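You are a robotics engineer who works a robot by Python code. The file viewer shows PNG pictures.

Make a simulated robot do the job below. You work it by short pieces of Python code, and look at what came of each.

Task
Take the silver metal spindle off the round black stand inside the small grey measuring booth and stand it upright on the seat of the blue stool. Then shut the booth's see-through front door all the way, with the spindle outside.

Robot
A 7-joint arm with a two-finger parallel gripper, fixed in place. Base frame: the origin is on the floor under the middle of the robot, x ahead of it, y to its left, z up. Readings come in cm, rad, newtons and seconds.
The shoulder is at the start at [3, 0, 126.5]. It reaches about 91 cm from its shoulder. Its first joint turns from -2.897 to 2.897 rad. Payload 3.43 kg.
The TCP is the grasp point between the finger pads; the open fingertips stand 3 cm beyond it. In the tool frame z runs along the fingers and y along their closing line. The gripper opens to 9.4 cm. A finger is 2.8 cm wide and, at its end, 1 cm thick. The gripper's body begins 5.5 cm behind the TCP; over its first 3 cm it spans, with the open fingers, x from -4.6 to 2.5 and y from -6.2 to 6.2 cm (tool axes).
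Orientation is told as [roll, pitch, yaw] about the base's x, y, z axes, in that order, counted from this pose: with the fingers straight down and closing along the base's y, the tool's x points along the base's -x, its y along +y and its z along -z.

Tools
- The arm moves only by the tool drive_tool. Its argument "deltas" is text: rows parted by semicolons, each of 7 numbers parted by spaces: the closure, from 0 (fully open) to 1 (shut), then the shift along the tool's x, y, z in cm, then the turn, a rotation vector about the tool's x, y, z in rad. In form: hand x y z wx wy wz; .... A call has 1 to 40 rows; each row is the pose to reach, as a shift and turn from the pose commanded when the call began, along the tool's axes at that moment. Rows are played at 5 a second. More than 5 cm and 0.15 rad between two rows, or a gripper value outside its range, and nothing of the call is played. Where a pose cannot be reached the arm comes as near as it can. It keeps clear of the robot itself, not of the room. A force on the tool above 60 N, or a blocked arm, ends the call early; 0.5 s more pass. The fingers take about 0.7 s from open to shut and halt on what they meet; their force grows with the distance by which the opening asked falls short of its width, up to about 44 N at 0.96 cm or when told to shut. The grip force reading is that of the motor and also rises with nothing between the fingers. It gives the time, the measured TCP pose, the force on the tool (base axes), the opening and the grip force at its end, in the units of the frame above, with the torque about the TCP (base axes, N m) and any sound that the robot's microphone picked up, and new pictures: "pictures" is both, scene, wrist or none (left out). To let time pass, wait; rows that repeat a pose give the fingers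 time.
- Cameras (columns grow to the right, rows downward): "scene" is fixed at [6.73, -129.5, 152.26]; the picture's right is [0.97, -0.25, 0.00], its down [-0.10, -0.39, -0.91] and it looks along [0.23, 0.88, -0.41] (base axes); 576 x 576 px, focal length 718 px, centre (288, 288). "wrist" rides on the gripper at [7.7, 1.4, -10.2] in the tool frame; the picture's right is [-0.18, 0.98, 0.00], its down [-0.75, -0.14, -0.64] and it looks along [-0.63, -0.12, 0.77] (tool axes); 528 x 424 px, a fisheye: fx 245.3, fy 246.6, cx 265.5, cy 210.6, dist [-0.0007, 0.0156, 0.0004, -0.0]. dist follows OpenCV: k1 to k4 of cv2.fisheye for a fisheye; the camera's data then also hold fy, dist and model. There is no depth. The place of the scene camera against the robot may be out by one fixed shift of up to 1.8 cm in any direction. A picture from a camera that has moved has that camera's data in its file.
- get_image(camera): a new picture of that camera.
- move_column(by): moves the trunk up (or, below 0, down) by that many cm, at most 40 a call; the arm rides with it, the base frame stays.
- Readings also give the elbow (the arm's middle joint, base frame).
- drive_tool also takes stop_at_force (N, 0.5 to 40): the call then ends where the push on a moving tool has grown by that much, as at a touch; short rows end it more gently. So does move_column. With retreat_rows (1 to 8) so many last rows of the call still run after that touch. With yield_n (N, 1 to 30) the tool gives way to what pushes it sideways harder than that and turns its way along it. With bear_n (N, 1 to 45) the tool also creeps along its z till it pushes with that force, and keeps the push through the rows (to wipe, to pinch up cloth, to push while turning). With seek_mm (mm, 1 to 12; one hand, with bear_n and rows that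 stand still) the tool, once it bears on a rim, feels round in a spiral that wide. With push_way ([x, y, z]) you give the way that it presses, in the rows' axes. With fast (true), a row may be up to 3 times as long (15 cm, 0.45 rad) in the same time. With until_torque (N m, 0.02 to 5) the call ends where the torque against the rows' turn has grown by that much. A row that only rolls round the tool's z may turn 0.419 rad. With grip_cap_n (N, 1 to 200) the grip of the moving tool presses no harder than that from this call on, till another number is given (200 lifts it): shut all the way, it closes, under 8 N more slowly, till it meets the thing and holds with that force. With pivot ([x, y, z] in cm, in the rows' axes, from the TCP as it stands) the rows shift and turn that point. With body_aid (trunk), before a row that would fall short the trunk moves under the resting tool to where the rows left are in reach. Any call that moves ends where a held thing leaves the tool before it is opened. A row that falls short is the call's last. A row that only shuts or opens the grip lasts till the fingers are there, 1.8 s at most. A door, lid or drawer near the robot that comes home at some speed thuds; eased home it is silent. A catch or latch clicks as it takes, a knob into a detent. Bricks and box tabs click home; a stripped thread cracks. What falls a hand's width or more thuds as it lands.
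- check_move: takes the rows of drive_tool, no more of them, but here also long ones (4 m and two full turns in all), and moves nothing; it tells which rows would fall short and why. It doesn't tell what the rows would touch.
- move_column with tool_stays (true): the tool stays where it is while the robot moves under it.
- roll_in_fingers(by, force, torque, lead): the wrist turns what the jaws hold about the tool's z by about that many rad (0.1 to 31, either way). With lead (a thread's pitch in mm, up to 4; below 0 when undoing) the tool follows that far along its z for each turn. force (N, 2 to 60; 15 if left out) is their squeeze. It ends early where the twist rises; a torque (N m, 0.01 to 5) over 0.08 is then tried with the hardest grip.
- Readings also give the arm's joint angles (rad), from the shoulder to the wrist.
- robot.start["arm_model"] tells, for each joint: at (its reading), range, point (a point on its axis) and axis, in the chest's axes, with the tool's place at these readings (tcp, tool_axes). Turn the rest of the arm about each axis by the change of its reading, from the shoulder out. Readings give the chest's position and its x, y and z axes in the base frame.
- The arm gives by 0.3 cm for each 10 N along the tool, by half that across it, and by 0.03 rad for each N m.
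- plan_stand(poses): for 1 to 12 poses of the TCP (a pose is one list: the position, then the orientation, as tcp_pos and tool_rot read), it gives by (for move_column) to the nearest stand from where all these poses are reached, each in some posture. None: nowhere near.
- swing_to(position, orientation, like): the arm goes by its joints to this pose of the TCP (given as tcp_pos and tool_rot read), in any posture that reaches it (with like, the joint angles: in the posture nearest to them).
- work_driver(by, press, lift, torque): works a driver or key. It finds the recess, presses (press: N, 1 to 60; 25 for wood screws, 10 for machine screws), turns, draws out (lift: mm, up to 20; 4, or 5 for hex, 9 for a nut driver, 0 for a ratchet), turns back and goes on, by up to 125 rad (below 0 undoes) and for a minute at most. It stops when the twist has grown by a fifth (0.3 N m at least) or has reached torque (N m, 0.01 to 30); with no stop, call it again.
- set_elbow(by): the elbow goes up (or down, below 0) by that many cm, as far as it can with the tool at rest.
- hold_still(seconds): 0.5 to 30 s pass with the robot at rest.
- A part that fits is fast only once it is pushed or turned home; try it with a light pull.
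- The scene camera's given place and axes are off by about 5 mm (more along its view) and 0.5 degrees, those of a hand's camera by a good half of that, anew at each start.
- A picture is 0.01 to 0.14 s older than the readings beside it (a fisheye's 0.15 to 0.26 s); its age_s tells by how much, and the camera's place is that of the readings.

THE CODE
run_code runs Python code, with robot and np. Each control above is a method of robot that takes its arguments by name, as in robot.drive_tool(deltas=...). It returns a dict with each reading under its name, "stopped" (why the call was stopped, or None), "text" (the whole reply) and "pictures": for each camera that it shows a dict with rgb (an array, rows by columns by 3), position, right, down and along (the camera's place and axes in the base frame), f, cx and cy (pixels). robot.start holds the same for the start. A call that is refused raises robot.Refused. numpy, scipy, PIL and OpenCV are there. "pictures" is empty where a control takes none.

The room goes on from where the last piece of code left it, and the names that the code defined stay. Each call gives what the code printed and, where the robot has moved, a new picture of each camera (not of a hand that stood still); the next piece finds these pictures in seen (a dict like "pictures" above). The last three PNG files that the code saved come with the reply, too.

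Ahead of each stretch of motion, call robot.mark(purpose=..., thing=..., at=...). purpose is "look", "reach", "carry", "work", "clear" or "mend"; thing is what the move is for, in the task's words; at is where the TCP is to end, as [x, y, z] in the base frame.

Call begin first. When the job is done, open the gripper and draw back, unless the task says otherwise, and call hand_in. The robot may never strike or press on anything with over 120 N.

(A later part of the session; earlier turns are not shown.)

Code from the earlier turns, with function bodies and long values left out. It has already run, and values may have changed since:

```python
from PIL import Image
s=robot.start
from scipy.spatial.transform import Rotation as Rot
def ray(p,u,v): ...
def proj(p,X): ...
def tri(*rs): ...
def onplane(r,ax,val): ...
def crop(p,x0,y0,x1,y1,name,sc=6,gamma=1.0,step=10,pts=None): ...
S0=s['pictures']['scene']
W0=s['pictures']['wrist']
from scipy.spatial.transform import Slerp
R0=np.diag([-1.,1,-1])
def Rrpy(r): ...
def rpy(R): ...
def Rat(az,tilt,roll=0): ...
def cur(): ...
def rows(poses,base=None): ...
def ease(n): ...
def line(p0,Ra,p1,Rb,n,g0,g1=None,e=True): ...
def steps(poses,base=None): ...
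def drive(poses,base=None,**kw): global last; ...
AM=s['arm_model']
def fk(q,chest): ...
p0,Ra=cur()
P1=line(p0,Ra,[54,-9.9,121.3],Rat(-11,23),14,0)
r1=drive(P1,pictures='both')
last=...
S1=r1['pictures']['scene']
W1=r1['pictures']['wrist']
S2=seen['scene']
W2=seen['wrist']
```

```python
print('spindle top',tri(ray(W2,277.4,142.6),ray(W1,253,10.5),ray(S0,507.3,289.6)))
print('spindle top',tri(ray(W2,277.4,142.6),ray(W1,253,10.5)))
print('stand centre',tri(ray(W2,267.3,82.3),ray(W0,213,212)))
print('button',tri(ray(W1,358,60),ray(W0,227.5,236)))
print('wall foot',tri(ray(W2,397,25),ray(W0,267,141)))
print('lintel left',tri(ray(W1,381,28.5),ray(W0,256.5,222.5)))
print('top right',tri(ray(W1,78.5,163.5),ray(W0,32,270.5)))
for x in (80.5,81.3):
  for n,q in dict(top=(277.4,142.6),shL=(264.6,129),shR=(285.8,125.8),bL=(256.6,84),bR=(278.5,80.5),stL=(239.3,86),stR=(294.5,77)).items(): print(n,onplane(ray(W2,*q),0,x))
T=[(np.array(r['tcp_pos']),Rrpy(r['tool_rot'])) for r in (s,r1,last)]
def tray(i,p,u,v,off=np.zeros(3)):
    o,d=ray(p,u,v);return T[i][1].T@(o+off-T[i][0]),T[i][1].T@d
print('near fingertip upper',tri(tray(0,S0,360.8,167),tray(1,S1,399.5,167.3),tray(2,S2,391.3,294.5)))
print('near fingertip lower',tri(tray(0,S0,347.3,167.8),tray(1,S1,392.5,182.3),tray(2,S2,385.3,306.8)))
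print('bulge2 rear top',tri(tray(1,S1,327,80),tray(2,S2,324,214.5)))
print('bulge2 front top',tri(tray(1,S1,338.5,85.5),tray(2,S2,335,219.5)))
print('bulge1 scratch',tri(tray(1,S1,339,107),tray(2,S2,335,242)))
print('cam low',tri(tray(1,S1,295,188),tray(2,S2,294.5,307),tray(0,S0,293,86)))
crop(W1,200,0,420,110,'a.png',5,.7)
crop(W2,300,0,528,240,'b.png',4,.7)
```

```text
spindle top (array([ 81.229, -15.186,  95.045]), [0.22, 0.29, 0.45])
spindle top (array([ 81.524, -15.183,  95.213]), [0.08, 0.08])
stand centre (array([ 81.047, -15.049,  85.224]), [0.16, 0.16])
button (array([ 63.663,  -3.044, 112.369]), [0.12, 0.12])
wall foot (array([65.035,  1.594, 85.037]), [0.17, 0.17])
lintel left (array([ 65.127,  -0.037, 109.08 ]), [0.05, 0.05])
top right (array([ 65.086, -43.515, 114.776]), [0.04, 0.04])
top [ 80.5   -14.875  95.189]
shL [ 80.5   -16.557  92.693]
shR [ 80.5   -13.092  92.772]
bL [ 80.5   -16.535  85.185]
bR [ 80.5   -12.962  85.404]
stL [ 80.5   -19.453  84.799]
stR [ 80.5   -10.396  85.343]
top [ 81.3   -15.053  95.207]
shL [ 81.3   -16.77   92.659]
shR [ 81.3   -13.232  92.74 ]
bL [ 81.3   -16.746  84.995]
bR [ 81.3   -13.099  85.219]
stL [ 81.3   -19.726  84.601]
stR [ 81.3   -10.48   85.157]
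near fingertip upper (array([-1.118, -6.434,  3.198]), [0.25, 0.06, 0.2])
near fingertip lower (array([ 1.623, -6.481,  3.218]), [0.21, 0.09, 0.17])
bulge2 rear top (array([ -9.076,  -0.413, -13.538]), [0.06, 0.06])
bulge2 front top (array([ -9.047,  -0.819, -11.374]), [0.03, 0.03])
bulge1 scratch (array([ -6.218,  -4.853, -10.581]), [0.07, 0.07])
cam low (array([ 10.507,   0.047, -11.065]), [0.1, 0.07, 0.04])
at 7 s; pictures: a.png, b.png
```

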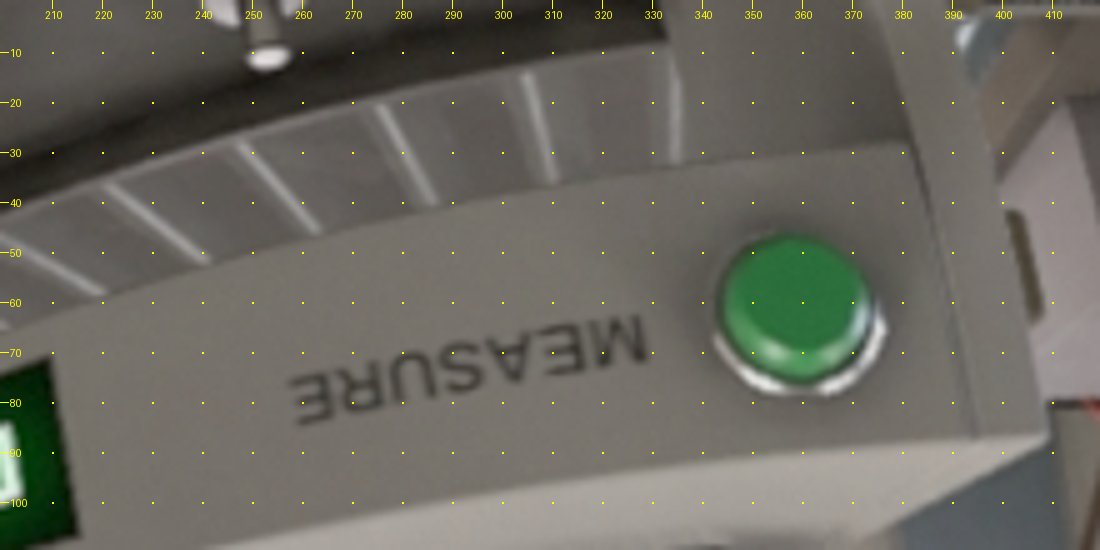

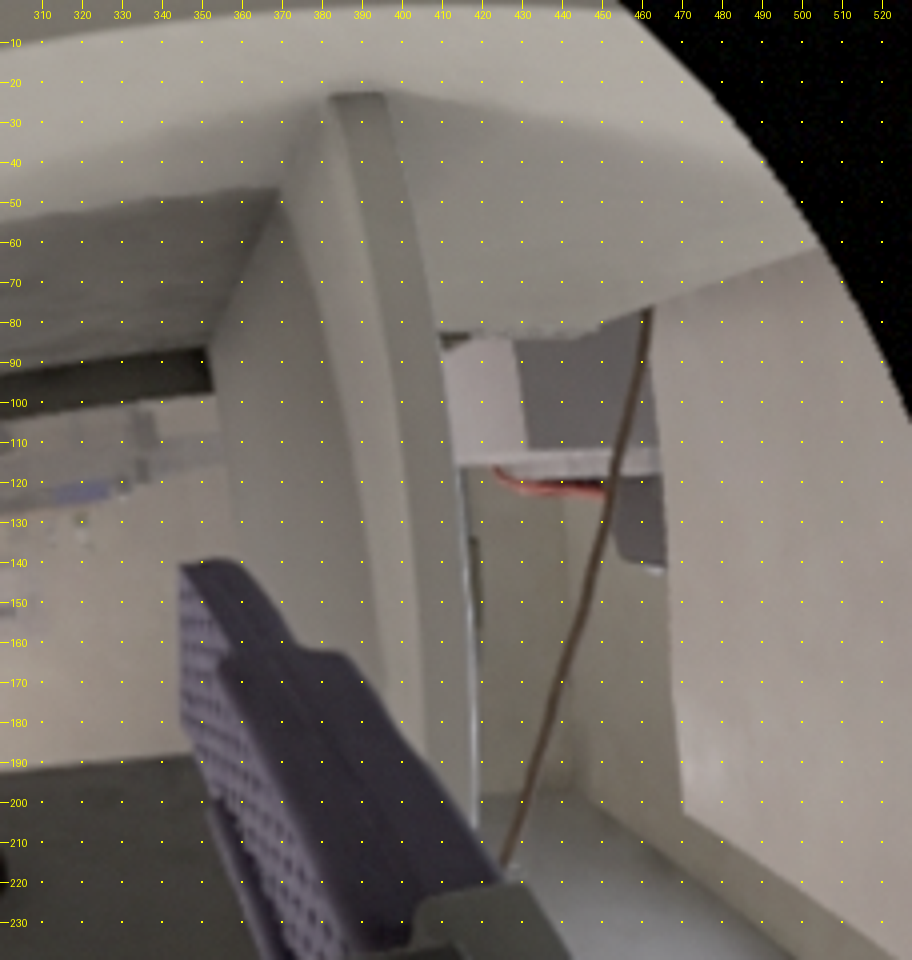

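```python
robot.mark(purpose='reach',thing='silver metal spindle',at=[81.2,-15.1,90.3])
p0,Ra=cur();Rg=Rat(-11,30)
def bez(pts,t):
    pts=[np.array(p,float) for p in pts]
    while len(pts)>1: pts=[a*(1-t)+b*t for a,b in zip(pts[:-1],pts[1:])]
    return pts[0]
sl=Slerp([0,1],Rot.from_matrix([Ra,Rg]))
P2=[(0,bez([p0,[63,-11.6,91.3],[74,-13.7,91.0]],t),sl(t).as_matrix()) for t in ease(12)]
print(steps(P2),robot.check_move(deltas=rows(P2))['text'])
r3=drive(P2)
```

```text
[2.655 0.015] every row is in reach
t: 9.5
tcp_pos: [74.1, -13.68, 90.81]
tool_rot: [-0.007, -1.048, -0.185]
contact_force: [0.4, -0.3, -0.1]
wrist_torque: [-0.04, 0.01, -0.02]
opening: 9.39
grasp_force: 0.1
joint angles: [0.023, 0.857, -0.244, 1.583, -0.25, -0.347, 0.394]
elbow: [32.91, -1.49, 123.72]
joints allow a turn about the tool's z of: [5.411, -5.411]
trunk travel left (down, up): [-3.4, 55.6]
chest position: [0.02, -0.03, 102.55]
chest axes: [[1.0, 0.0, -0.0003], [0.0, 1.0, 0.0], [0.0003, 0.0, 1.0]]
at 10 s; pictures: scene, wrist
```

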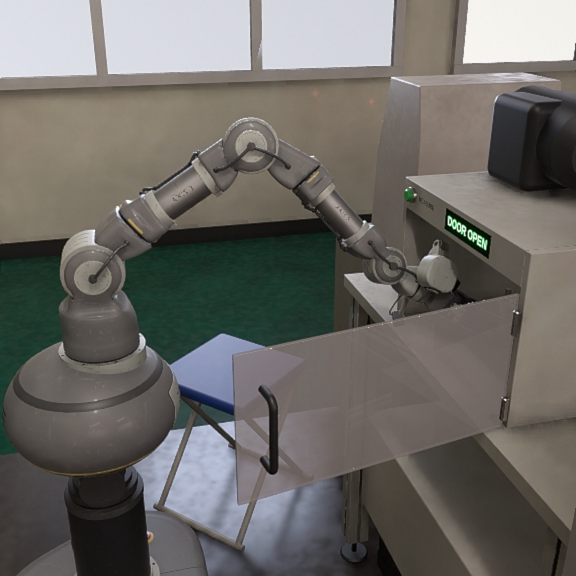

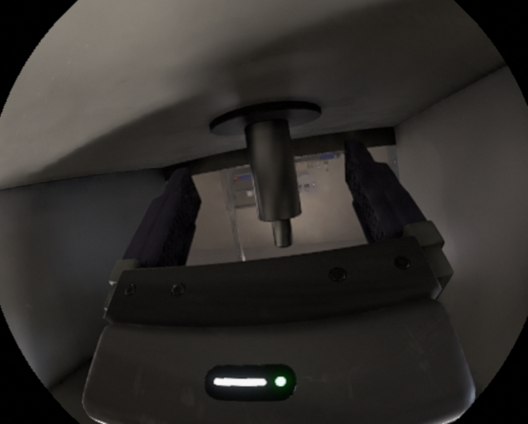

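```python
W3=seen['wrist']
crop(W3,195,85,335,260,'a.png',6,.55)
print(W3['position'])
```

```text
[61.91 -9.82 89.22]
at 10 s; pictures: a.png
```

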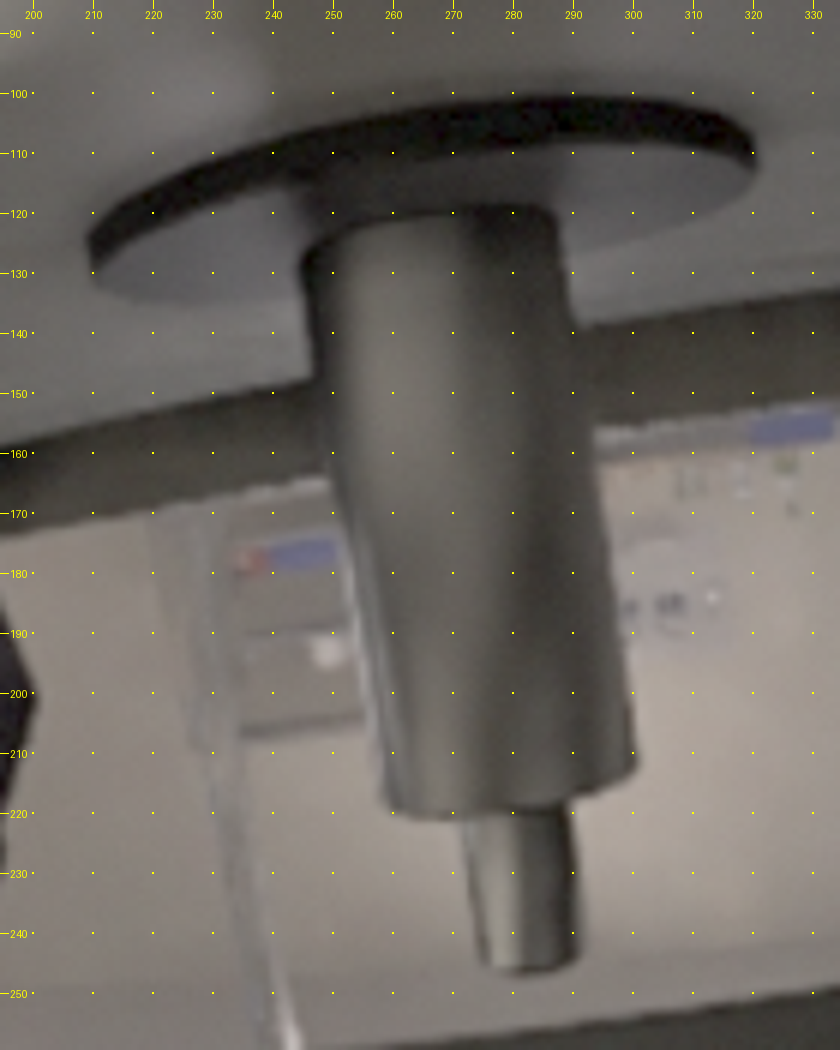

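```python
print('top',tri(ray(W2,277.4,142.6),ray(W1,253,10.9),ray(W3,283,244.3)))
print('shoulder',tri(ray(W2,275.2,127.4),ray(W3,279.3,214.7)))
print('base',tri(ray(W2,267.5,82.3),ray(W0,213,212),ray(W3,266,125.3)))
for n,q in dict(shL=(257.7,217.5),shR=(300.8,212),bL=(244.7,129),bR=(287.3,121.5),stL=(209,129),stR=(321.3,112),stLb=(208.8,123.5)).items(): print(n,onplane(ray(W3,*q),0,81.3))
a2=np.arccos(ray(W2,264.6,129)[1]@ray(W2,285.8,125.8)[1]);a3=np.arccos(ray(W3,257.7,217.5)[1]@ray(W3,300.8,212)[1])
X=np.array([81.3,-15.1,92.7]);print(2*np.sin(a2/2)*np.linalg.norm(X-W2['position']),2*np.sin(a3/2)*np.linalg.norm(X-W3['position']))
# finger tips in the tool frame, to check the hand camera's mounting
p,R=cur()
for q in [(187,167),(201,201),(344.5,141),(345,180)]:
    o,d=ray(W3,*q);print(onplane((R.T@(o-p),R.T@d),2,3.0))
```

```text
top (array([ 81.132, -15.037,  95.436]), [0.23, 0.17, 0.21])
shoulder (array([ 79.889, -14.6  ,  92.778]), [0.07, 0.07])
base (array([ 80.799, -14.864,  85.524]), [0.28, 0.21, 0.25])
shL [ 81.3   -16.817  93.124]
shR [ 81.3   -13.069  93.024]
bL [ 81.3   -16.711  85.572]
bR [ 81.3   -13.066  85.67 ]
stL [ 81.3   -20.036  84.803]
stR [ 81.3   -10.27   85.367]
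stLb [ 81.3   -19.977  84.305]
3.4535480416959934 3.607276081145751
[ 1.302 -4.798  3.   ]
[-1.477 -4.799  3.   ]
[1.291 5.087 3.   ]
[-1.534  5.097  3.   ]
at 10 s; pictures: none, as the robot has not moved
```

```python
robot.mark(purpose='reach',thing='silver metal spindle',at=[80.9,-15.1,90.3])
p0,Ra=cur();G=np.array([80.9,-15.12,90.3])
P3=line(p0,Ra,G,Rg,6,0,0.35)+[(0.55,G,Rg),(1,G,Rg)]
r4=drive(P3)
```

```text
t: 13.0
tcp_pos: [80.82, -15.12, 90.36]
tool_rot: [0.002, -1.049, -0.196]
contact_force: [-0.3, 0.7, -0.7]
mean force: [0.13, -0.24, 0.2]
wrist_torque: [-0.03, -0.01, 0.01]
opening: 3.89
grasp_force: 43.9
joint angles: [0.122, 1.016, -0.127, 1.23, -0.33, -0.161, 0.422]
elbow: [35.57, -4.53, 118.56]
joints allow a turn about the tool's z of: [5.585, -5.585]
trunk travel left (down, up): [-3.4, 55.6]
chest position: [0.03, -0.03, 102.55]
chest axes: [[1.0, 0.0, -0.0004], [0.0, 1.0, 0.0], [0.0004, 0.0, 1.0]]
at 13 s; pictures: scene, wrist
```

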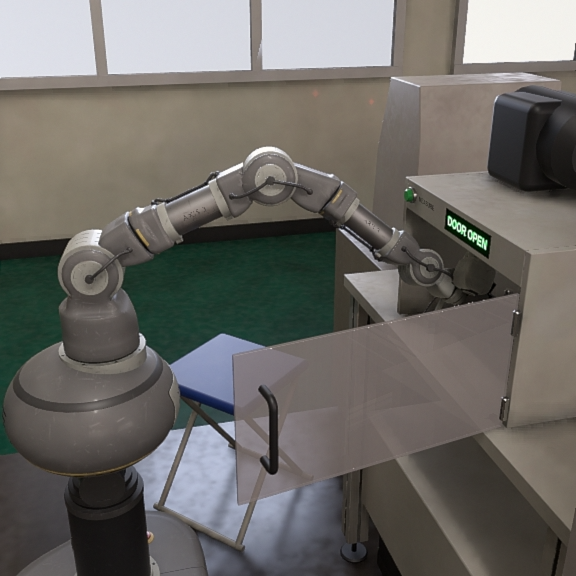

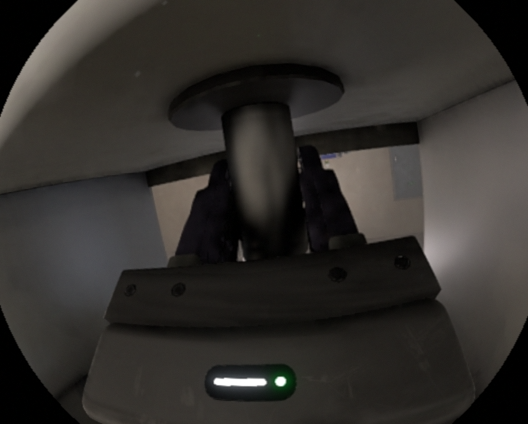

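```python
W4=seen['wrist']
crop(W4,155,55,375,275,'a.png',5,.5)
print(W4['position'])
```

```text
[ 68.65 -11.39  88.81]
at 13 s; pictures: a.png
```

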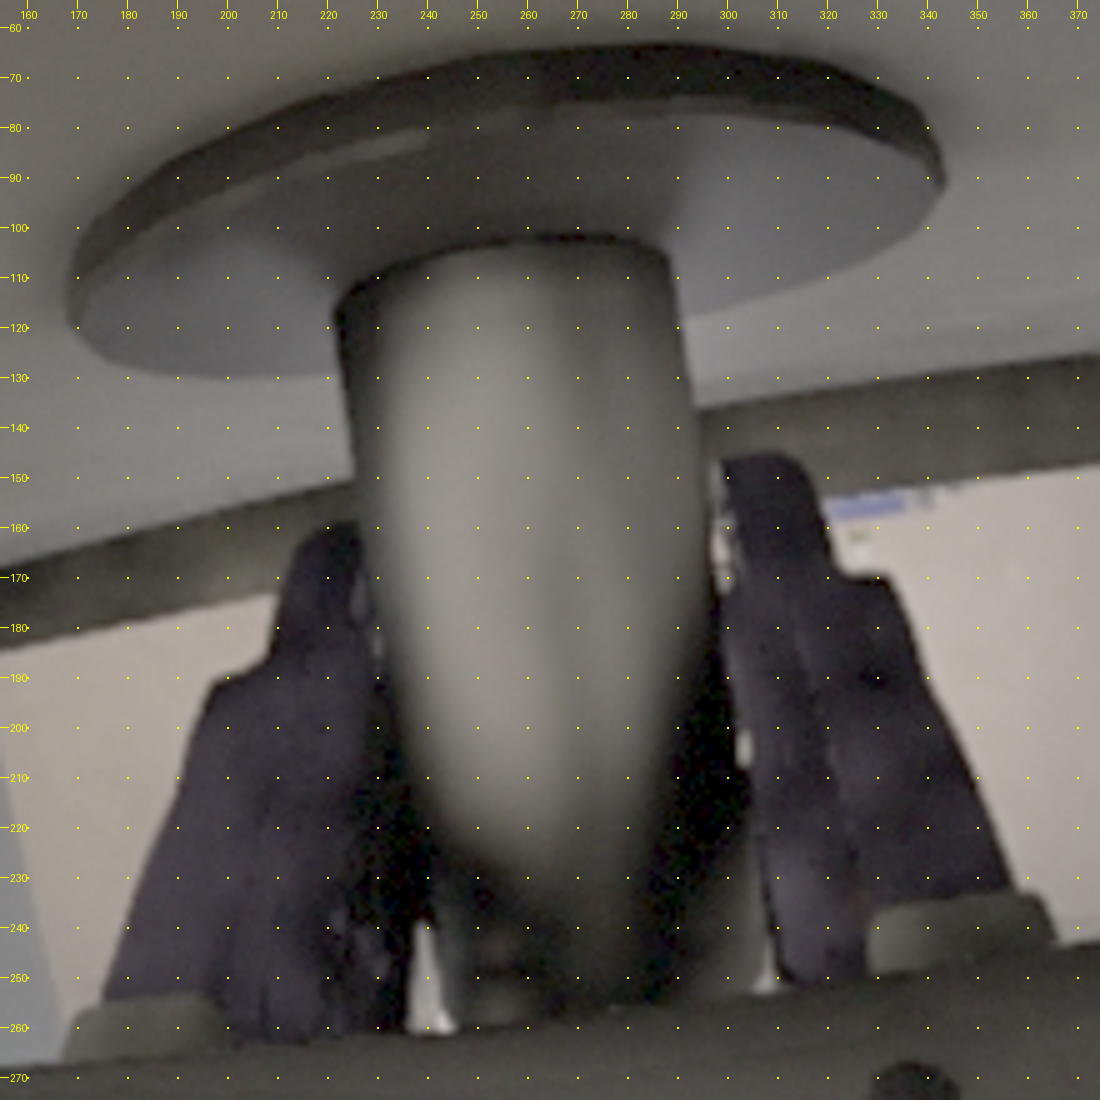

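```python
p,R=cur()
def tr(W,q,pR=None):
    p_,R_=pR if pR else cur()
    o,d=ray(W,*q);return (R_.T@(o-p_),R_.T@d)
print('tip',onplane(tr(W4,(299,147)),2,3.0))
for q in [(310,250),(305,205),(300,178),(328,245),(313,173),(332,170),(358,233),(197,191),(175,254),(213,255)]: print(q,onplane(tr(W4,q),0,1.3))
for q in [(236,259),(237.5,239)]: print(q,onplane(tr(W4,q),0,-1.5))
pR3=(np.array(r3['tcp_pos']),Rrpy(r3['tool_rot']))
from scipy.optimize import least_squares
E=[(W2,(259,100)),(W2,(282,98)),(W3,(249.5,164)),(W3,(294,157)),(W3,(256,200)),(W3,(300,200)),(W4,(223.5,132)),(W4,(292.3,125)),(W4,(226,155)),(W4,(295,145)),(W4,(245,259)),(W4,(306,252))]
def res(x): 
    out=[]
    for W,q in E:
        o,d=ray(W,*q);d=d[:2]/np.linalg.norm(d[:2]);v=x[:2]-o[:2];out.append(abs(d[0]*v[1]-d[1]*v[0])-x[2])
    return out
f=least_squares(res,[81,-15,1.75]);print(f.x,np.array(f.fun),R.T@(np.array([*f.x[:2],p[2]])-p))
g=robot.get_image(camera='wrist');print(g['text'])
crop(W0,330,130,450,260,'a.png',8,.6)
crop(g['pictures']['wrist'],190,140,340,270,'b.png',7,.35)
```

```text
tip [1.223 2.129 3.   ]
(310, 250) [ 1.3    1.641 -4.86 ]
(305, 205) [ 1.3    1.757 -2.484]
(300, 178) [ 1.3    1.781 -0.458]
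(328, 245) [ 1.3    2.276 -4.757]
(313, 173) [ 1.3    2.45  -0.187]
(332, 170) [ 1.3    3.4   -0.154]
(358, 233) [ 1.3    3.431 -4.427]
(197, 191) [ 1.3   -3.473 -0.113]
(175, 254) [ 1.3   -3.491 -4.318]
(213, 255) [ 1.3   -1.825 -4.555]
(236, 259) [-1.5   -1.904 -2.496]
(237.5, 239) [-1.5   -1.938 -1.11 ]
[ 79.211 -14.476   1.585] [ 0.154  0.165 -0.127  0.222 -0.177  0.207  0.016 -0.116  0.069 -0.145
  0.066 -0.334] [ 0.849  0.321 -1.476]
taken
at 13 s; pictures: a.png, b.png
```

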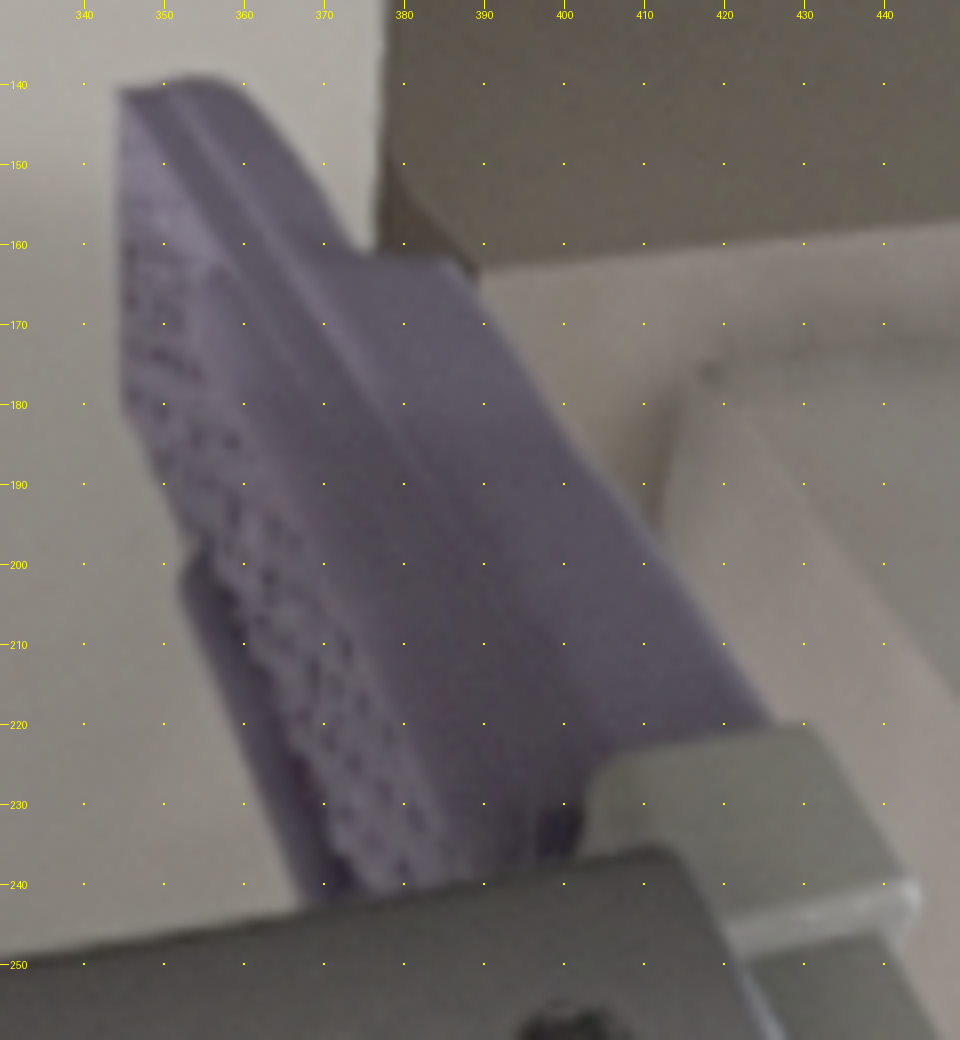

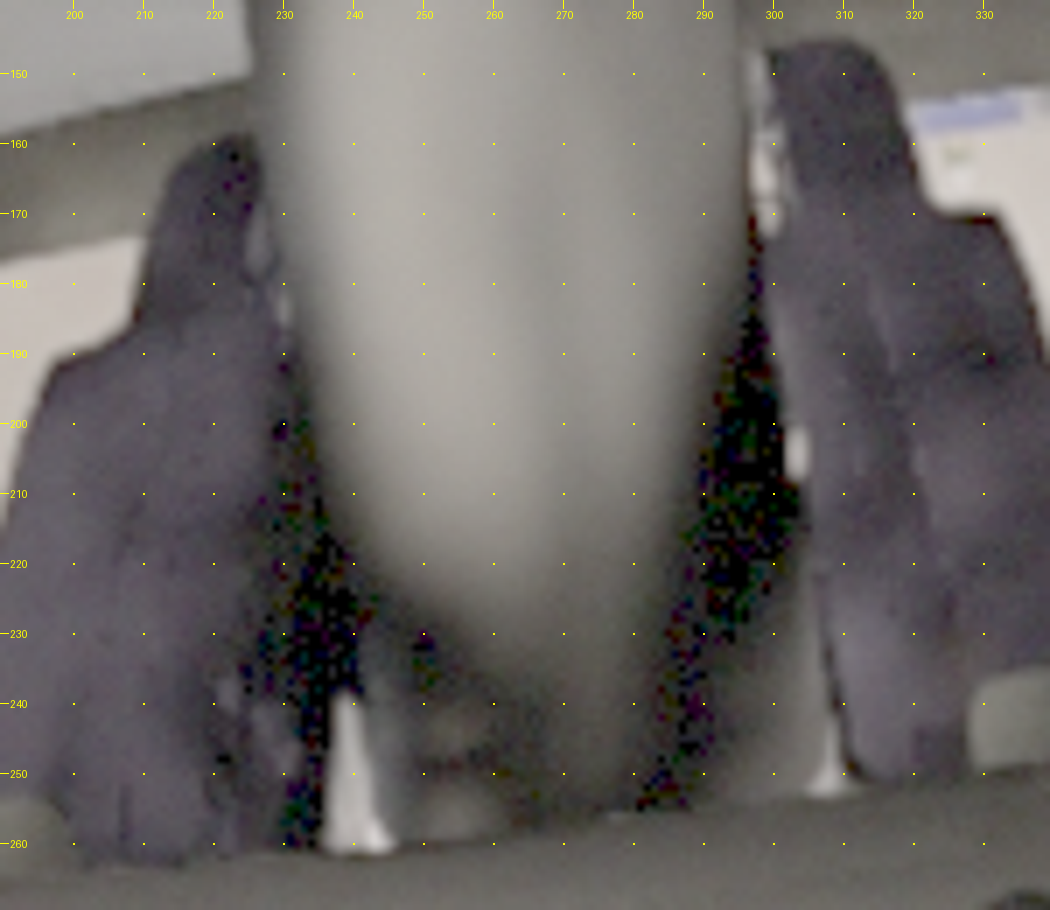

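```python
robot.mark(purpose='carry',thing='silver metal spindle',at=[37,54.5,49.5])
P4=line(G,Rg,G+[-0.2,0.04,1.6],Rg,3,1)
r5=drive(P4,base=(G,Rg))
print('cabinet',tri(ray(S0,336,226),ray(W0,519,152)))
```

```text
t: 14.1
tcp_pos: [80.51, -15.24, 92.07]
tool_rot: [0.001, -1.049, -0.196]
contact_force: [0.0, 0.1, -2.5]
wrist_torque: [0.02, -0.02, 0.02]
opening: 3.88
grasp_force: 43.5
joint angles: [0.129, 0.979, -0.112, 1.248, -0.34, -0.14, 0.419]
elbow: [34.84, -4.61, 119.64]
joints allow a turn about the tool's z of: [5.76, -5.76]
trunk travel left (down, up): [-3.4, 55.6]
chest position: [0.04, -0.04, 102.55]
chest axes: [[1.0, 0.0, -0.0005], [0.0, 1.0, 0.0001], [0.0005, -0.0001, 1.0]]
cabinet (array([ 85.324, 103.552,  67.961]), [0.14, 0.14])
at 14 s; pictures: scene, wrist
```

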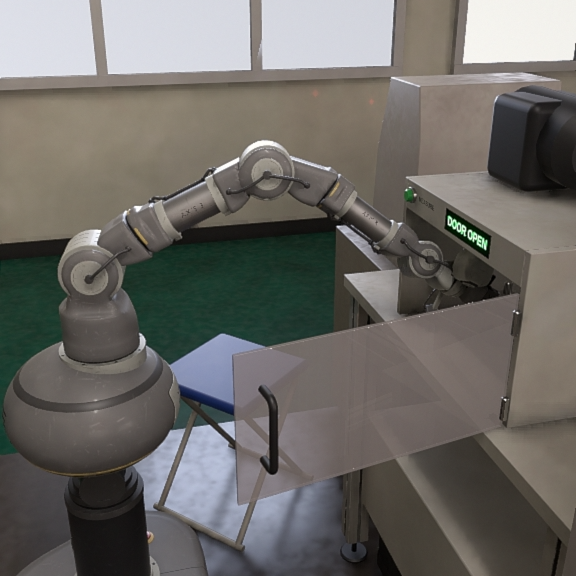

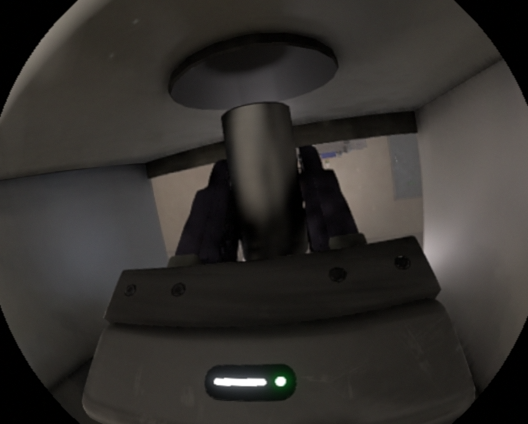

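```python
from scipy.interpolate import BSpline
def spline(C,n,topose,k=3,ramp=4,wrot=25):
    C=np.array(C,float);m=len(C);kn=np.r_[[0]*k,np.linspace(0,1,m-k+1),[1]*k]
    sp=BSpline(kn,C,k);U=np.linspace(0,1,600);Ps=[topose(c) for c in sp(U)]
    ds=[max(np.linalg.norm(a[1]-b[1]),wrot*Rot.from_matrix(a[2].T@b[2]).magnitude()) for a,b in zip(Ps[:-1],Ps[1:])]
    S=np.r_[0,np.cumsum(ds)];i=np.arange(n)+.5;v=np.minimum(1,np.minimum(i/ramp,(n-i)/ramp));t=np.cumsum(v)/v.sum()
    return [topose(c) for c in sp(np.interp(t*S[-1],S,U))]
def pol(c,g=1):
    r,az,z=c[:3];a=np.radians(az-0.0)
    return (g,np.array([3+r*np.cos(a),r*np.sin(a),z]),Rat(az,30))
b5=(P4[-1][1],Rg)
P5=spline([(79.15,-11,91.9),(72,-11,91.9),(61,-11,91.9),(51,-10,91.9),(49,6,90),(52,30,78),(61,54,66),(64.1,58,59),(64.2,58,55)],30,pol)
print(steps(P5,b5));print(np.array([p[1] for p in P5]))
c=robot.check_move(deltas=rows(P5,b5));print(c['text'])
if c['text'].startswith('every row'):
    r6=drive(P5,base=b5)
```

```text
[4.006 0.077]
[[ 80.204 -15.007  91.9  ]
 [ 78.73  -14.72   91.9  ]
 [ 76.272 -14.24   91.9  ]
 [ 72.834 -13.56   91.9  ]
 [ 68.909 -12.757  91.9  ]
 [ 64.995 -11.904  91.9  ]
 [ 61.109 -10.933  91.896]
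 [ 57.423  -9.397  91.827]
 [ 54.717  -6.526  91.549]
 [ 53.501  -2.765  90.991]
 [ 52.943   1.097  90.098]
 [ 52.568   4.894  88.88 ]
 [ 52.192   8.584  87.37 ]
 [ 51.749  12.18   85.662]
 [ 51.218  15.711  83.845]
 [ 50.587  19.197  81.976]
 [ 49.851  22.654  80.092]
 [ 49.007  26.094  78.22 ]
 [ 48.051  29.521  76.379]
 [ 46.971  32.922  74.559]
 [ 45.76   36.278  72.738]
 [ 44.422  39.57   70.889]
 [ 42.969  42.776  68.977]
 [ 41.436  45.871  66.948]
 [ 39.893  48.803  64.7  ]
 [ 38.464  51.464  62.075]
 [ 37.488  53.346  59.296]
 [ 37.096  54.196  56.982]
 [ 37.02   54.421  55.5  ]
 [ 37.021  54.445  55.   ]]
every row is in reach
t: 20.5
tcp_pos: [36.8, 54.53, 55.36]
tool_rot: [0.0, -1.048, 1.014]
contact_force: [-0.6, 0.0, -2.6]
wrist_torque: [0.01, 0.01, 0.0]
opening: 3.88
grasp_force: 43.4
joint angles: [-0.962, 1.583, 0.072, 1.368, -0.012, -0.857, -0.08]
elbow: [23.44, 30.04, 98.12]
joints allow a turn about the tool's z of: [4.363, -4.363]
trunk travel left (down, up): [-3.4, 55.6]
chest position: [-0.03, 0.04, 102.22]
chest axes: [[1.0, 0.0, -0.0003], [0.0, 1.0, -0.0004], [0.0003, 0.0004, 1.0]]
at 20 s; pictures: scene, wrist
```

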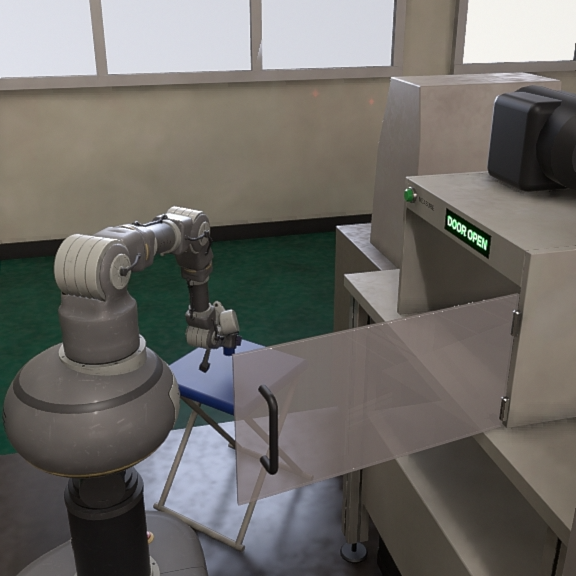

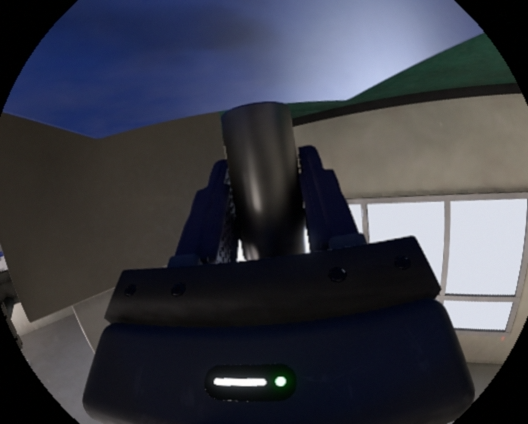

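```python
W6=seen['wrist'];S6=seen['scene']
print(W6['position'])
print('c2',tri(ray(W6,347,99.5),ray(W0,457,17),ray(S0,222,333)))
print('c1',tri(ray(W6,100,138),ray(W0,405,69),ray(S0,305,359)))
print('c2',tri(ray(W6,347,99.5),ray(W0,457,17)))
print('c1',tri(ray(W6,100,138),ray(W0,405,69)))
crop(W6,155,55,375,275,'a.png',5,.5)
crop(S6,160,280,320,420,'b.png',6,.7)
```

```text
[28.88 44.4  53.86]
c2 (array([38.083, 77.168, 45.331]), [0.62, 0.66, 1.13])
c1 (array([59.461, 53.05 , 45.589]), [0.56, 0.45, 0.87])
c2 (array([38.029, 77.209, 46.032]), [0.23, 0.23])
c1 (array([59.332, 53.094, 46.239]), [0.09, 0.09])
at 20 s; pictures: a.png, b.png
```

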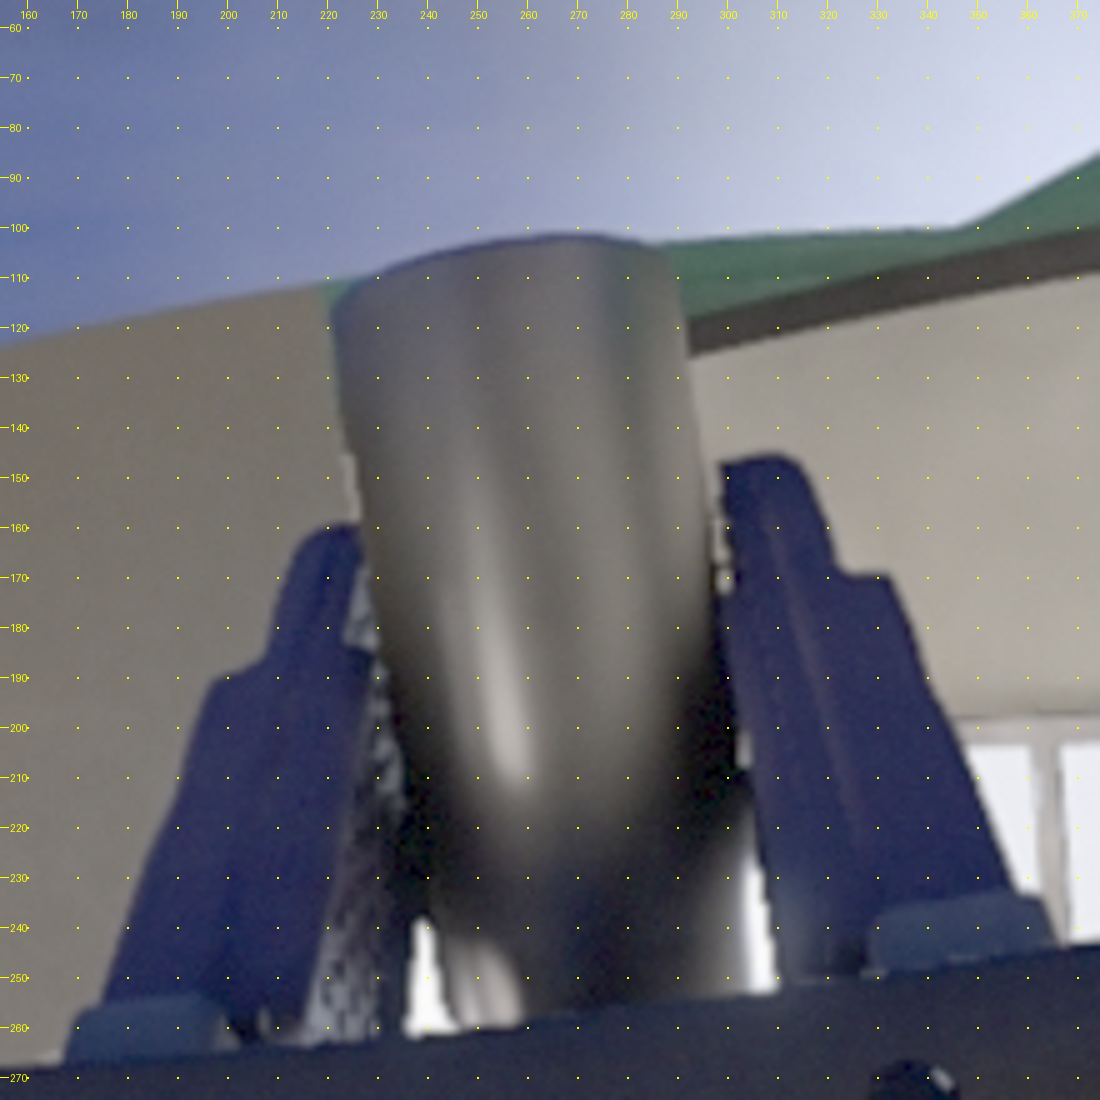

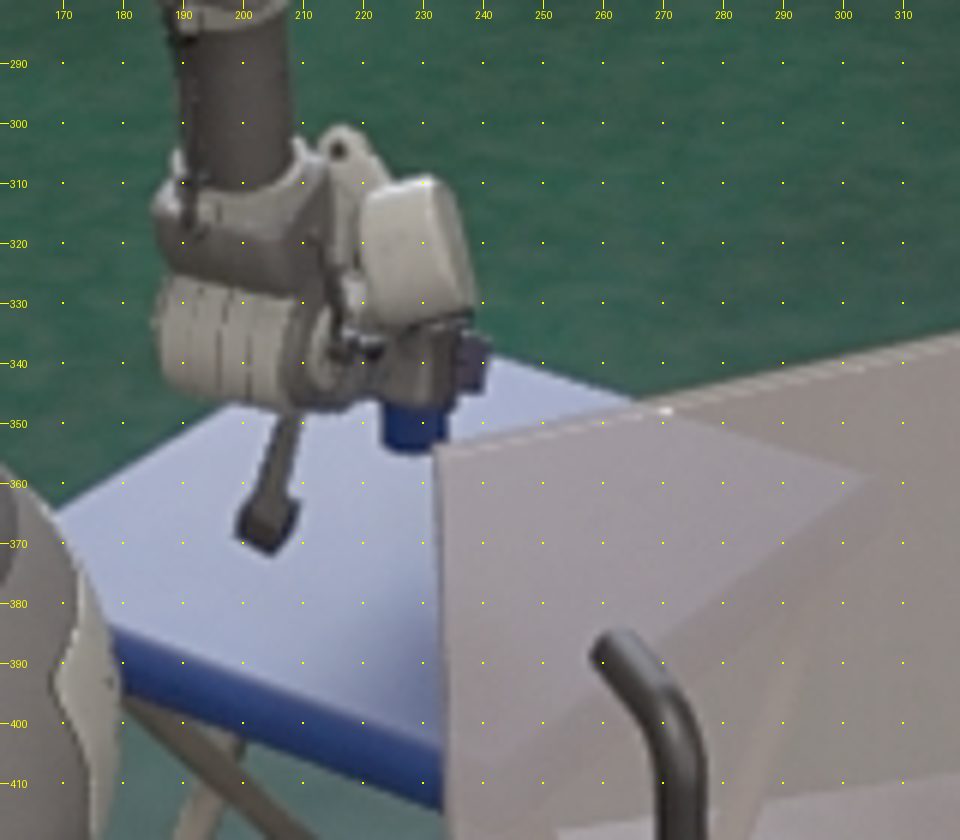

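```python
b6=(P5[-1][1],P5[-1][2])
dz=list(np.arange(.5,3.6,.5))+list(np.arange(3.7,6.6,.2))
P6=[(1,b6[0]-[0,0,d],b6[1]) for d in dz]
r7=drive(P6,base=b6,stop_at_force=3.5)
```

```text
t: 23.7
tcp_pos: [36.84, 54.58, 51.24]
tool_rot: [-0.001, -1.045, 1.012]
contact_force: [-0.1, -0.4, -0.9]
wrist_torque: [-0.01, 0.0, 0.02]
opening: 3.88
grasp_force: 43.8
joint angles: [-0.965, 1.71, 0.073, 1.216, -0.019, -0.829, -0.079]
elbow: [23.04, 29.41, 93.78]
joints allow a turn about the tool's z of: [4.014, -4.014]
trunk travel left (down, up): [-3.2, 55.8]
chest position: [-0.03, 0.04, 102.22]
chest axes: [[1.0, 0.0, -0.0002], [0.0, 1.0, -0.0003], [0.0002, 0.0003, 1.0]]
stopped in row 14: the force on the tool changed by as much as was asked; the commanded pose now lies on the row's line, as far along as the tool got
at 24 s; pictures: scene, wrist
```

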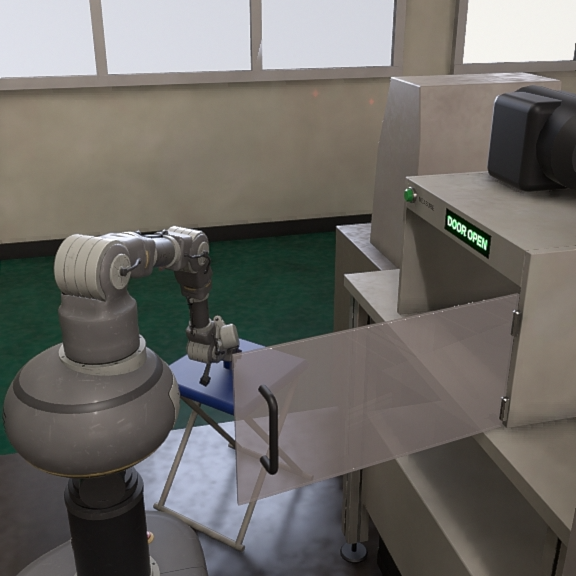

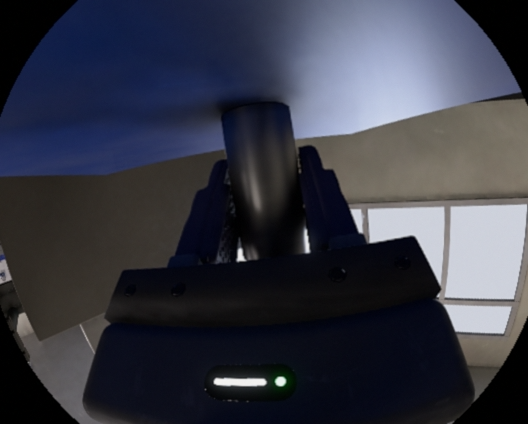

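```python
# refine the scene camera from points known through the arm and the hand camera
K=[]
for i,(u,l) in enumerate([((360.8,167),(347.3,167.8)),((399.5,167.3),(392.5,182.3)),((391.3,294.5),(385.3,306.8))]):
    K+= [(T[i][0]+T[i][1]@[-1.35,-5.75,3],u),(T[i][0]+T[i][1]@[1.35,-5.75,3],l)]
K+=[([63.66,-3.04,112.37],(407,194.7)),([65.03,1.59,85.0],(397,311)),([65.1,-0.04,109.05],(406,207)),([65.09,-43.5,114.8],(530,253.5)),([80.9,-15.1,95.4],(507.3,289.6)),([38.03,77.2,46.2],(222,333)),([59.33,53.1,46.2],(305,359))]
def mk(x,S=S0):
    Rm=Rot.from_rotvec(x[3:]).as_matrix();c=dict(S)
    c['position']=S0['position']+x[:3]
    for k in('right','down','along'): c[k]=Rm@S0[k]
    return c
f=least_squares(lambda x:np.r_[np.concatenate([proj(mk(x),X)-q for X,q in K]),x[:3]/1.2,x[3:]/0.01],np.zeros(6));xs=f.x;print(xs,f.fun)
Sc=mk(xs,seen['scene'])
print('free top',onplane(ray(Sc,232.5,355),2,108.8),'free bottom',onplane(ray(Sc,237.5,504),2,85.3))
print('hinge side top',tri(ray(Sc,518.3,293),ray(W0,44,242.5)),'bottom',tri(ray(Sc,502,426),ray(W0,95,177)))
print('hinge',tri(ray(Sc,516,311),ray(W0,53,237)))
crop(W2,30,110,130,290,'a.png',6,.6)
crop(W1,0,0,110,190,'b.png',6,.6)
```

```text
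[ 0.019  0.338 -0.676  0.009 -0.    -0.001] [ 0.167 -0.005  0.246  0.104 -0.31   0.402 -0.189 -0.41   0.89   0.854
  0.553  0.868  0.068  0.267 -0.651 -0.093  0.708 -0.606 -1.229 -0.461
  0.593 -0.467 -0.76  -0.77  -0.044  0.177  0.016  0.281 -0.564  0.899
 -0.046 -0.068]
free top [ 19.749 -51.859 108.8  ] free bottom [ 19.775 -51.293  85.3  ]
hinge side top (array([ 64.039, -43.704, 108.579]), [0.13, 0.13]) bottom (array([ 64.085, -43.884,  85.269]), [0.3, 0.3])
hinge (array([ 64.594, -43.449, 105.817]), [0.34, 0.34])
at 24 s; pictures: a.png, b.png
```

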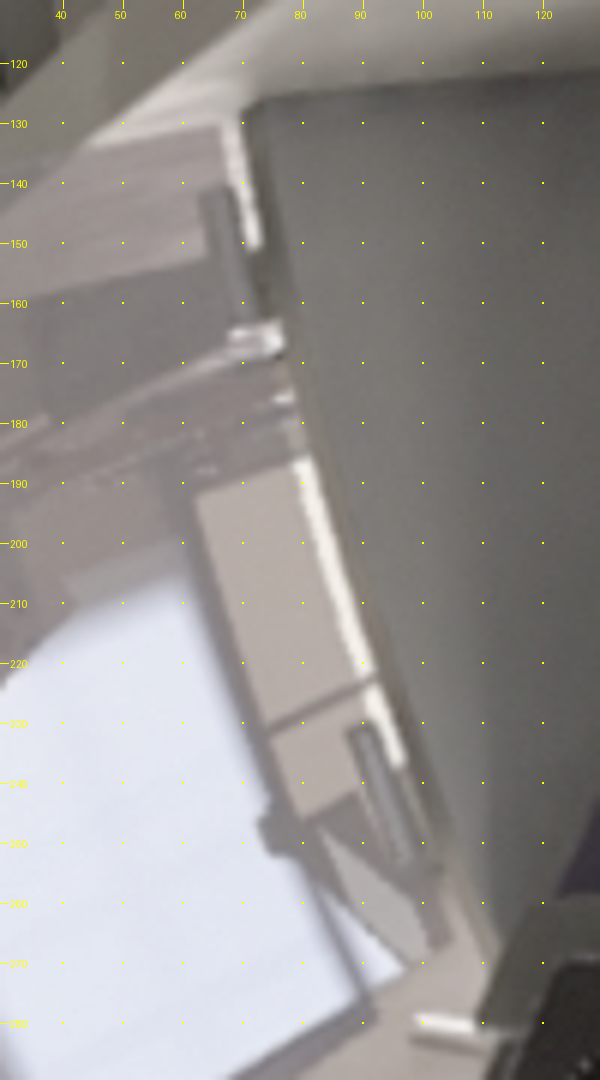

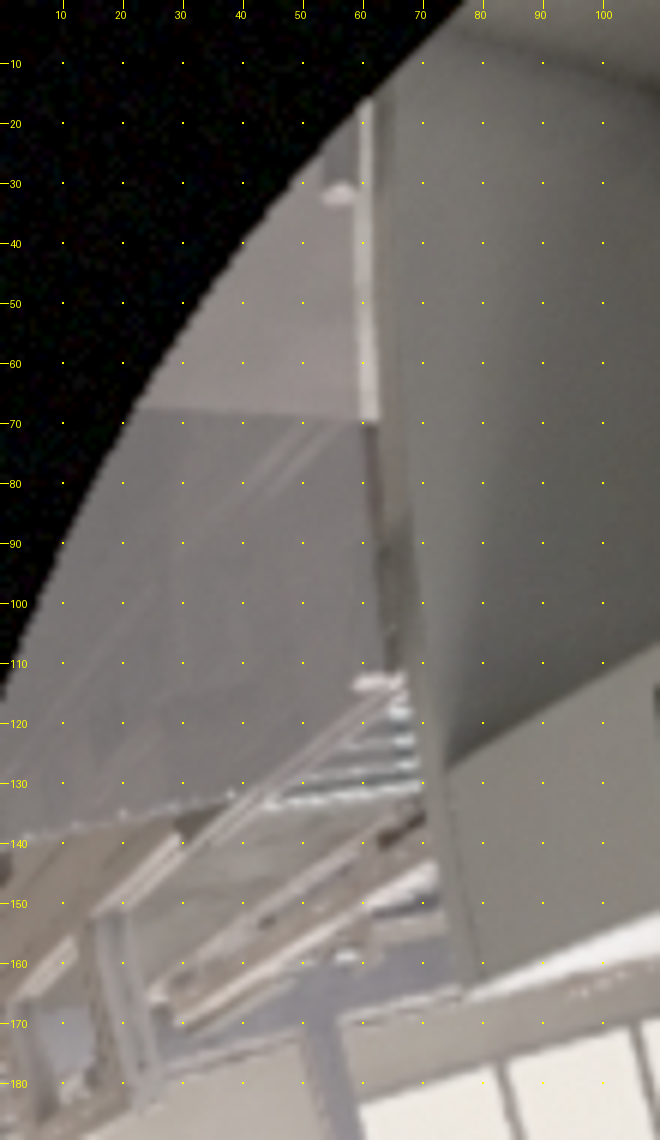

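```python
robot.mark(purpose='clear',thing='silver metal spindle',at=[36.8,54.6,51.2])
last=robot.drive_tool(deltas='0.5 0 0 0 0 0 0; 0.1 0 0 0 0 0 0');print(last['text'])
H=np.array([64.4,-43.6])
def doorpose(phi,gap=0,rho=32,zt=104.3):
    t=np.clip((190-phi)/100,0,1)
    R=Rat(22-32*t,66-24*t)
    u=np.array([np.cos(np.radians(phi)),np.sin(np.radians(phi))]);n=np.array([-u[1],u[0]])
    cs=np.array([[a,b,0] for a in(-1.35,1.35) for b in(-1.2,1.2)])@R.T
    d=-(cs[:,:2]@n).min()+0.3+gap
    tip=np.r_[H+rho*u+d*n,zt]
    return (1,tip-3*R[:,2],R)
def cart(c): return (float(np.clip(c[5],0,1)),np.array(c[:3]),Rat(c[3],c[4]))
p0,Ra=cur();D0=doorpose(190,2.5)
C=[(*p0,58,30,.1),(33.5,49.3,55.5,58,30,.1),(31,43,68,56,32,.1),(35,32,95,45,50,.3),(43,14,118,24,62,.8),(44,-16,121,20,66,1),(34,-44,120,22,66,1),(D0[1][0],D0[1][1]-.5,118,22,66,1),(*D0[1],22,66,1)]
P8=spline(C,40,cart,ramp=3);print(steps(P8));print(np.array([[p[0],*p[1]] for p in P8]))
def simik(poses,q,chest):
    q=np.array(q,float);Q=[]
    for g,p,R in poses:
        for it in range(25):
            pts,t,Rt,Rs=fk(q,chest)
            e=np.r_[(p-t)/50,Rot.from_matrix(R@Rt.T).as_rotvec()]
            J=np.array([np.r_[np.cross(Rs[i]@AM['axis'][i],t-pts[i])/50,Rs[i]@AM['axis'][i]] for i in range(7)]).T
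            q+=.5*J.T@np.linalg.solve(J@J.T+1e-4*np.eye(6),e)
        Q.append(q.copy())
    return np.array(Q)
PD=[doorpose(a) for a in np.linspace(190,90,21)]
print(simik(P8+PD,last['joint angles'],np.array(last['chest position']))[::2])
print(robot.check_move(deltas=rows(P8))['text'])
print(robot.check_move(deltas=rows(P8[1::2]+PD[::2]))['text'])
```

```text
t: 24.9
tcp_pos: [36.84, 54.53, 51.24]
tool_rot: [0.005, -1.055, 1.008]
contact_force: [-0.4, -0.4, 0.3]
mean force: [-0.01, -0.03, -0.7]
wrist_torque: [0.01, 0.04, 0.03]
opening: 8.49
grasp_force: 0.0
joint angles: [-0.963, 1.714, 0.073, 1.215, -0.024, -0.84, -0.075]
elbow: [22.66, 29.21, 93.15]
joints allow a turn about the tool's z of: [4.014, -4.014]
trunk travel left (down, up): [-3.2, 55.8]
chest position: [-0.03, 0.03, 102.22]
chest axes: [[1.0, 0.0, -0.0002], [0.0, 1.0, -0.0002], [0.0002, 0.0002, 1.0]]
[4.205 0.055]
[[  0.1    36.534  54.047  51.644]
 [  0.1    35.672  52.642  52.949]
 [  0.101  34.453  50.468  55.408]
 [  0.104  33.373  48.144  58.736]
 [  0.11   32.695  46.093  62.341]
 [  0.121  32.36   44.238  66.098]
 [  0.136  32.297  42.497  69.924]
 [  0.156  32.446  40.803  73.77 ]
 [  0.18   32.763  39.114  77.607]
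 [  0.209  33.221  37.4    81.419]
 [  0.243  33.799  35.632  85.19 ]
 [  0.282  34.479  33.788  88.907]
 [  0.326  35.252  31.843  92.554]
 [  0.376  36.106  29.776  96.114]
 [  0.431  37.025  27.561  99.567]
 [  0.49   37.982  25.168 102.889]
 [  0.551  38.952  22.565 106.044]
 [  0.613  39.902  19.719 108.989]
 [  0.674  40.799  16.602 111.661]
 [  0.732  41.598  13.194 113.987]
 [  0.784  42.253   9.504 115.886]
 [  0.829  42.736   5.596 117.354]
 [  0.867  43.033   1.548 118.447]
 [  0.9    43.139  -2.581 119.228]
 [  0.926  43.048  -6.75  119.762]
 [  0.948  42.756 -10.93  120.106]
 [  0.965  42.253 -15.099 120.313]
 [  0.978  41.531 -19.239 120.427]
 [  0.987  40.623 -23.344 120.464]
 [  0.993  39.572 -27.415 120.427]
 [  0.997  38.419 -31.457 120.318]
 [  0.999  37.207 -35.48  120.135]
 [  1.     35.99  -39.496 119.87 ]
 [  1.     34.843 -43.524 119.504]
 [  1.     33.834 -47.536 118.782]
 [  1.     33.039 -51.147 116.863]
 [  1.     32.624 -53.229 113.294]
 [  1.     32.509 -53.776 109.843]
 [  1.     32.49  -53.804 107.741]
 [  1.     32.489 -53.78  107.041]]
[[-0.961  1.693  0.072  1.256 -0.021 -0.852 -0.077]
 [-0.951  1.555  0.071  1.542 -0.015 -0.996 -0.082]
 [-0.931  1.342  0.072  1.88   0.004 -1.094 -0.082]
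 [-0.903  1.102  0.071  2.134  0.027 -1.058 -0.074]
 [-0.866  0.831  0.065  2.31   0.044 -0.893 -0.061]
 [-0.817  0.542  0.05   2.403  0.047 -0.618 -0.048]
 [-0.753  0.273  0.028  2.412  0.03  -0.278 -0.031]
 [-0.51   0.065  0.169  2.35   0.01   0.066 -0.028]
 [-0.346 -0.074  0.188  2.242  0.14   0.378 -0.181]
 [-0.278 -0.147  0.089  2.116  0.151  0.639 -0.246]
 [-0.209 -0.172 -0.033  1.998  0.167  0.84  -0.355]
 [-0.138 -0.162 -0.176  1.901  0.2    0.984 -0.52 ]
 [-0.061 -0.119 -0.327  1.811  0.253  1.095 -0.725]
 [ 0.033 -0.041 -0.475  1.713  0.332  1.199 -0.956]
 [ 0.163  0.075 -0.602  1.596  0.437  1.316 -1.2  ]
 [ 0.346  0.229 -0.681  1.443  0.559  1.451 -1.427]
 [ 0.572  0.41  -0.702  1.235  0.679  1.597 -1.595]
 [ 0.817  0.624 -0.675  0.931  0.797  1.743 -1.666]
 [ 0.947  0.789 -0.644  0.798  0.857  1.733 -1.725]
 [ 0.915  0.802 -0.644  0.956  0.854  1.606 -1.82 ]
 [ 0.847  0.721 -0.661  1.136  0.827  1.531 -1.87 ]
 [ 0.73   0.547 -0.69   1.448  0.811  1.396 -1.889]
 [ 0.61   0.387 -0.71   1.692  0.799  1.26  -1.854]
 [ 0.487  0.234 -0.709  1.889  0.786  1.11  -1.769]
 [ 0.369  0.099 -0.674  2.043  0.775  0.942 -1.64 ]
 [ 0.269  0.005 -0.6    2.148  0.78   0.768 -1.49 ]
 [ 0.183 -0.03  -0.509  2.201  0.809  0.599 -1.343]
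 [ 0.105 -0.004 -0.423  2.198  0.851  0.446 -1.21 ]
 [ 0.033  0.07  -0.36   2.14   0.878  0.317 -1.081]
 [-0.044  0.177 -0.346  2.034  0.861  0.224 -0.931]
 [-0.139  0.309 -0.403  1.888  0.829  0.181 -0.78 ]]
every row is in reach
every row is in reach
at 25 s; pictures: scene, wrist
```

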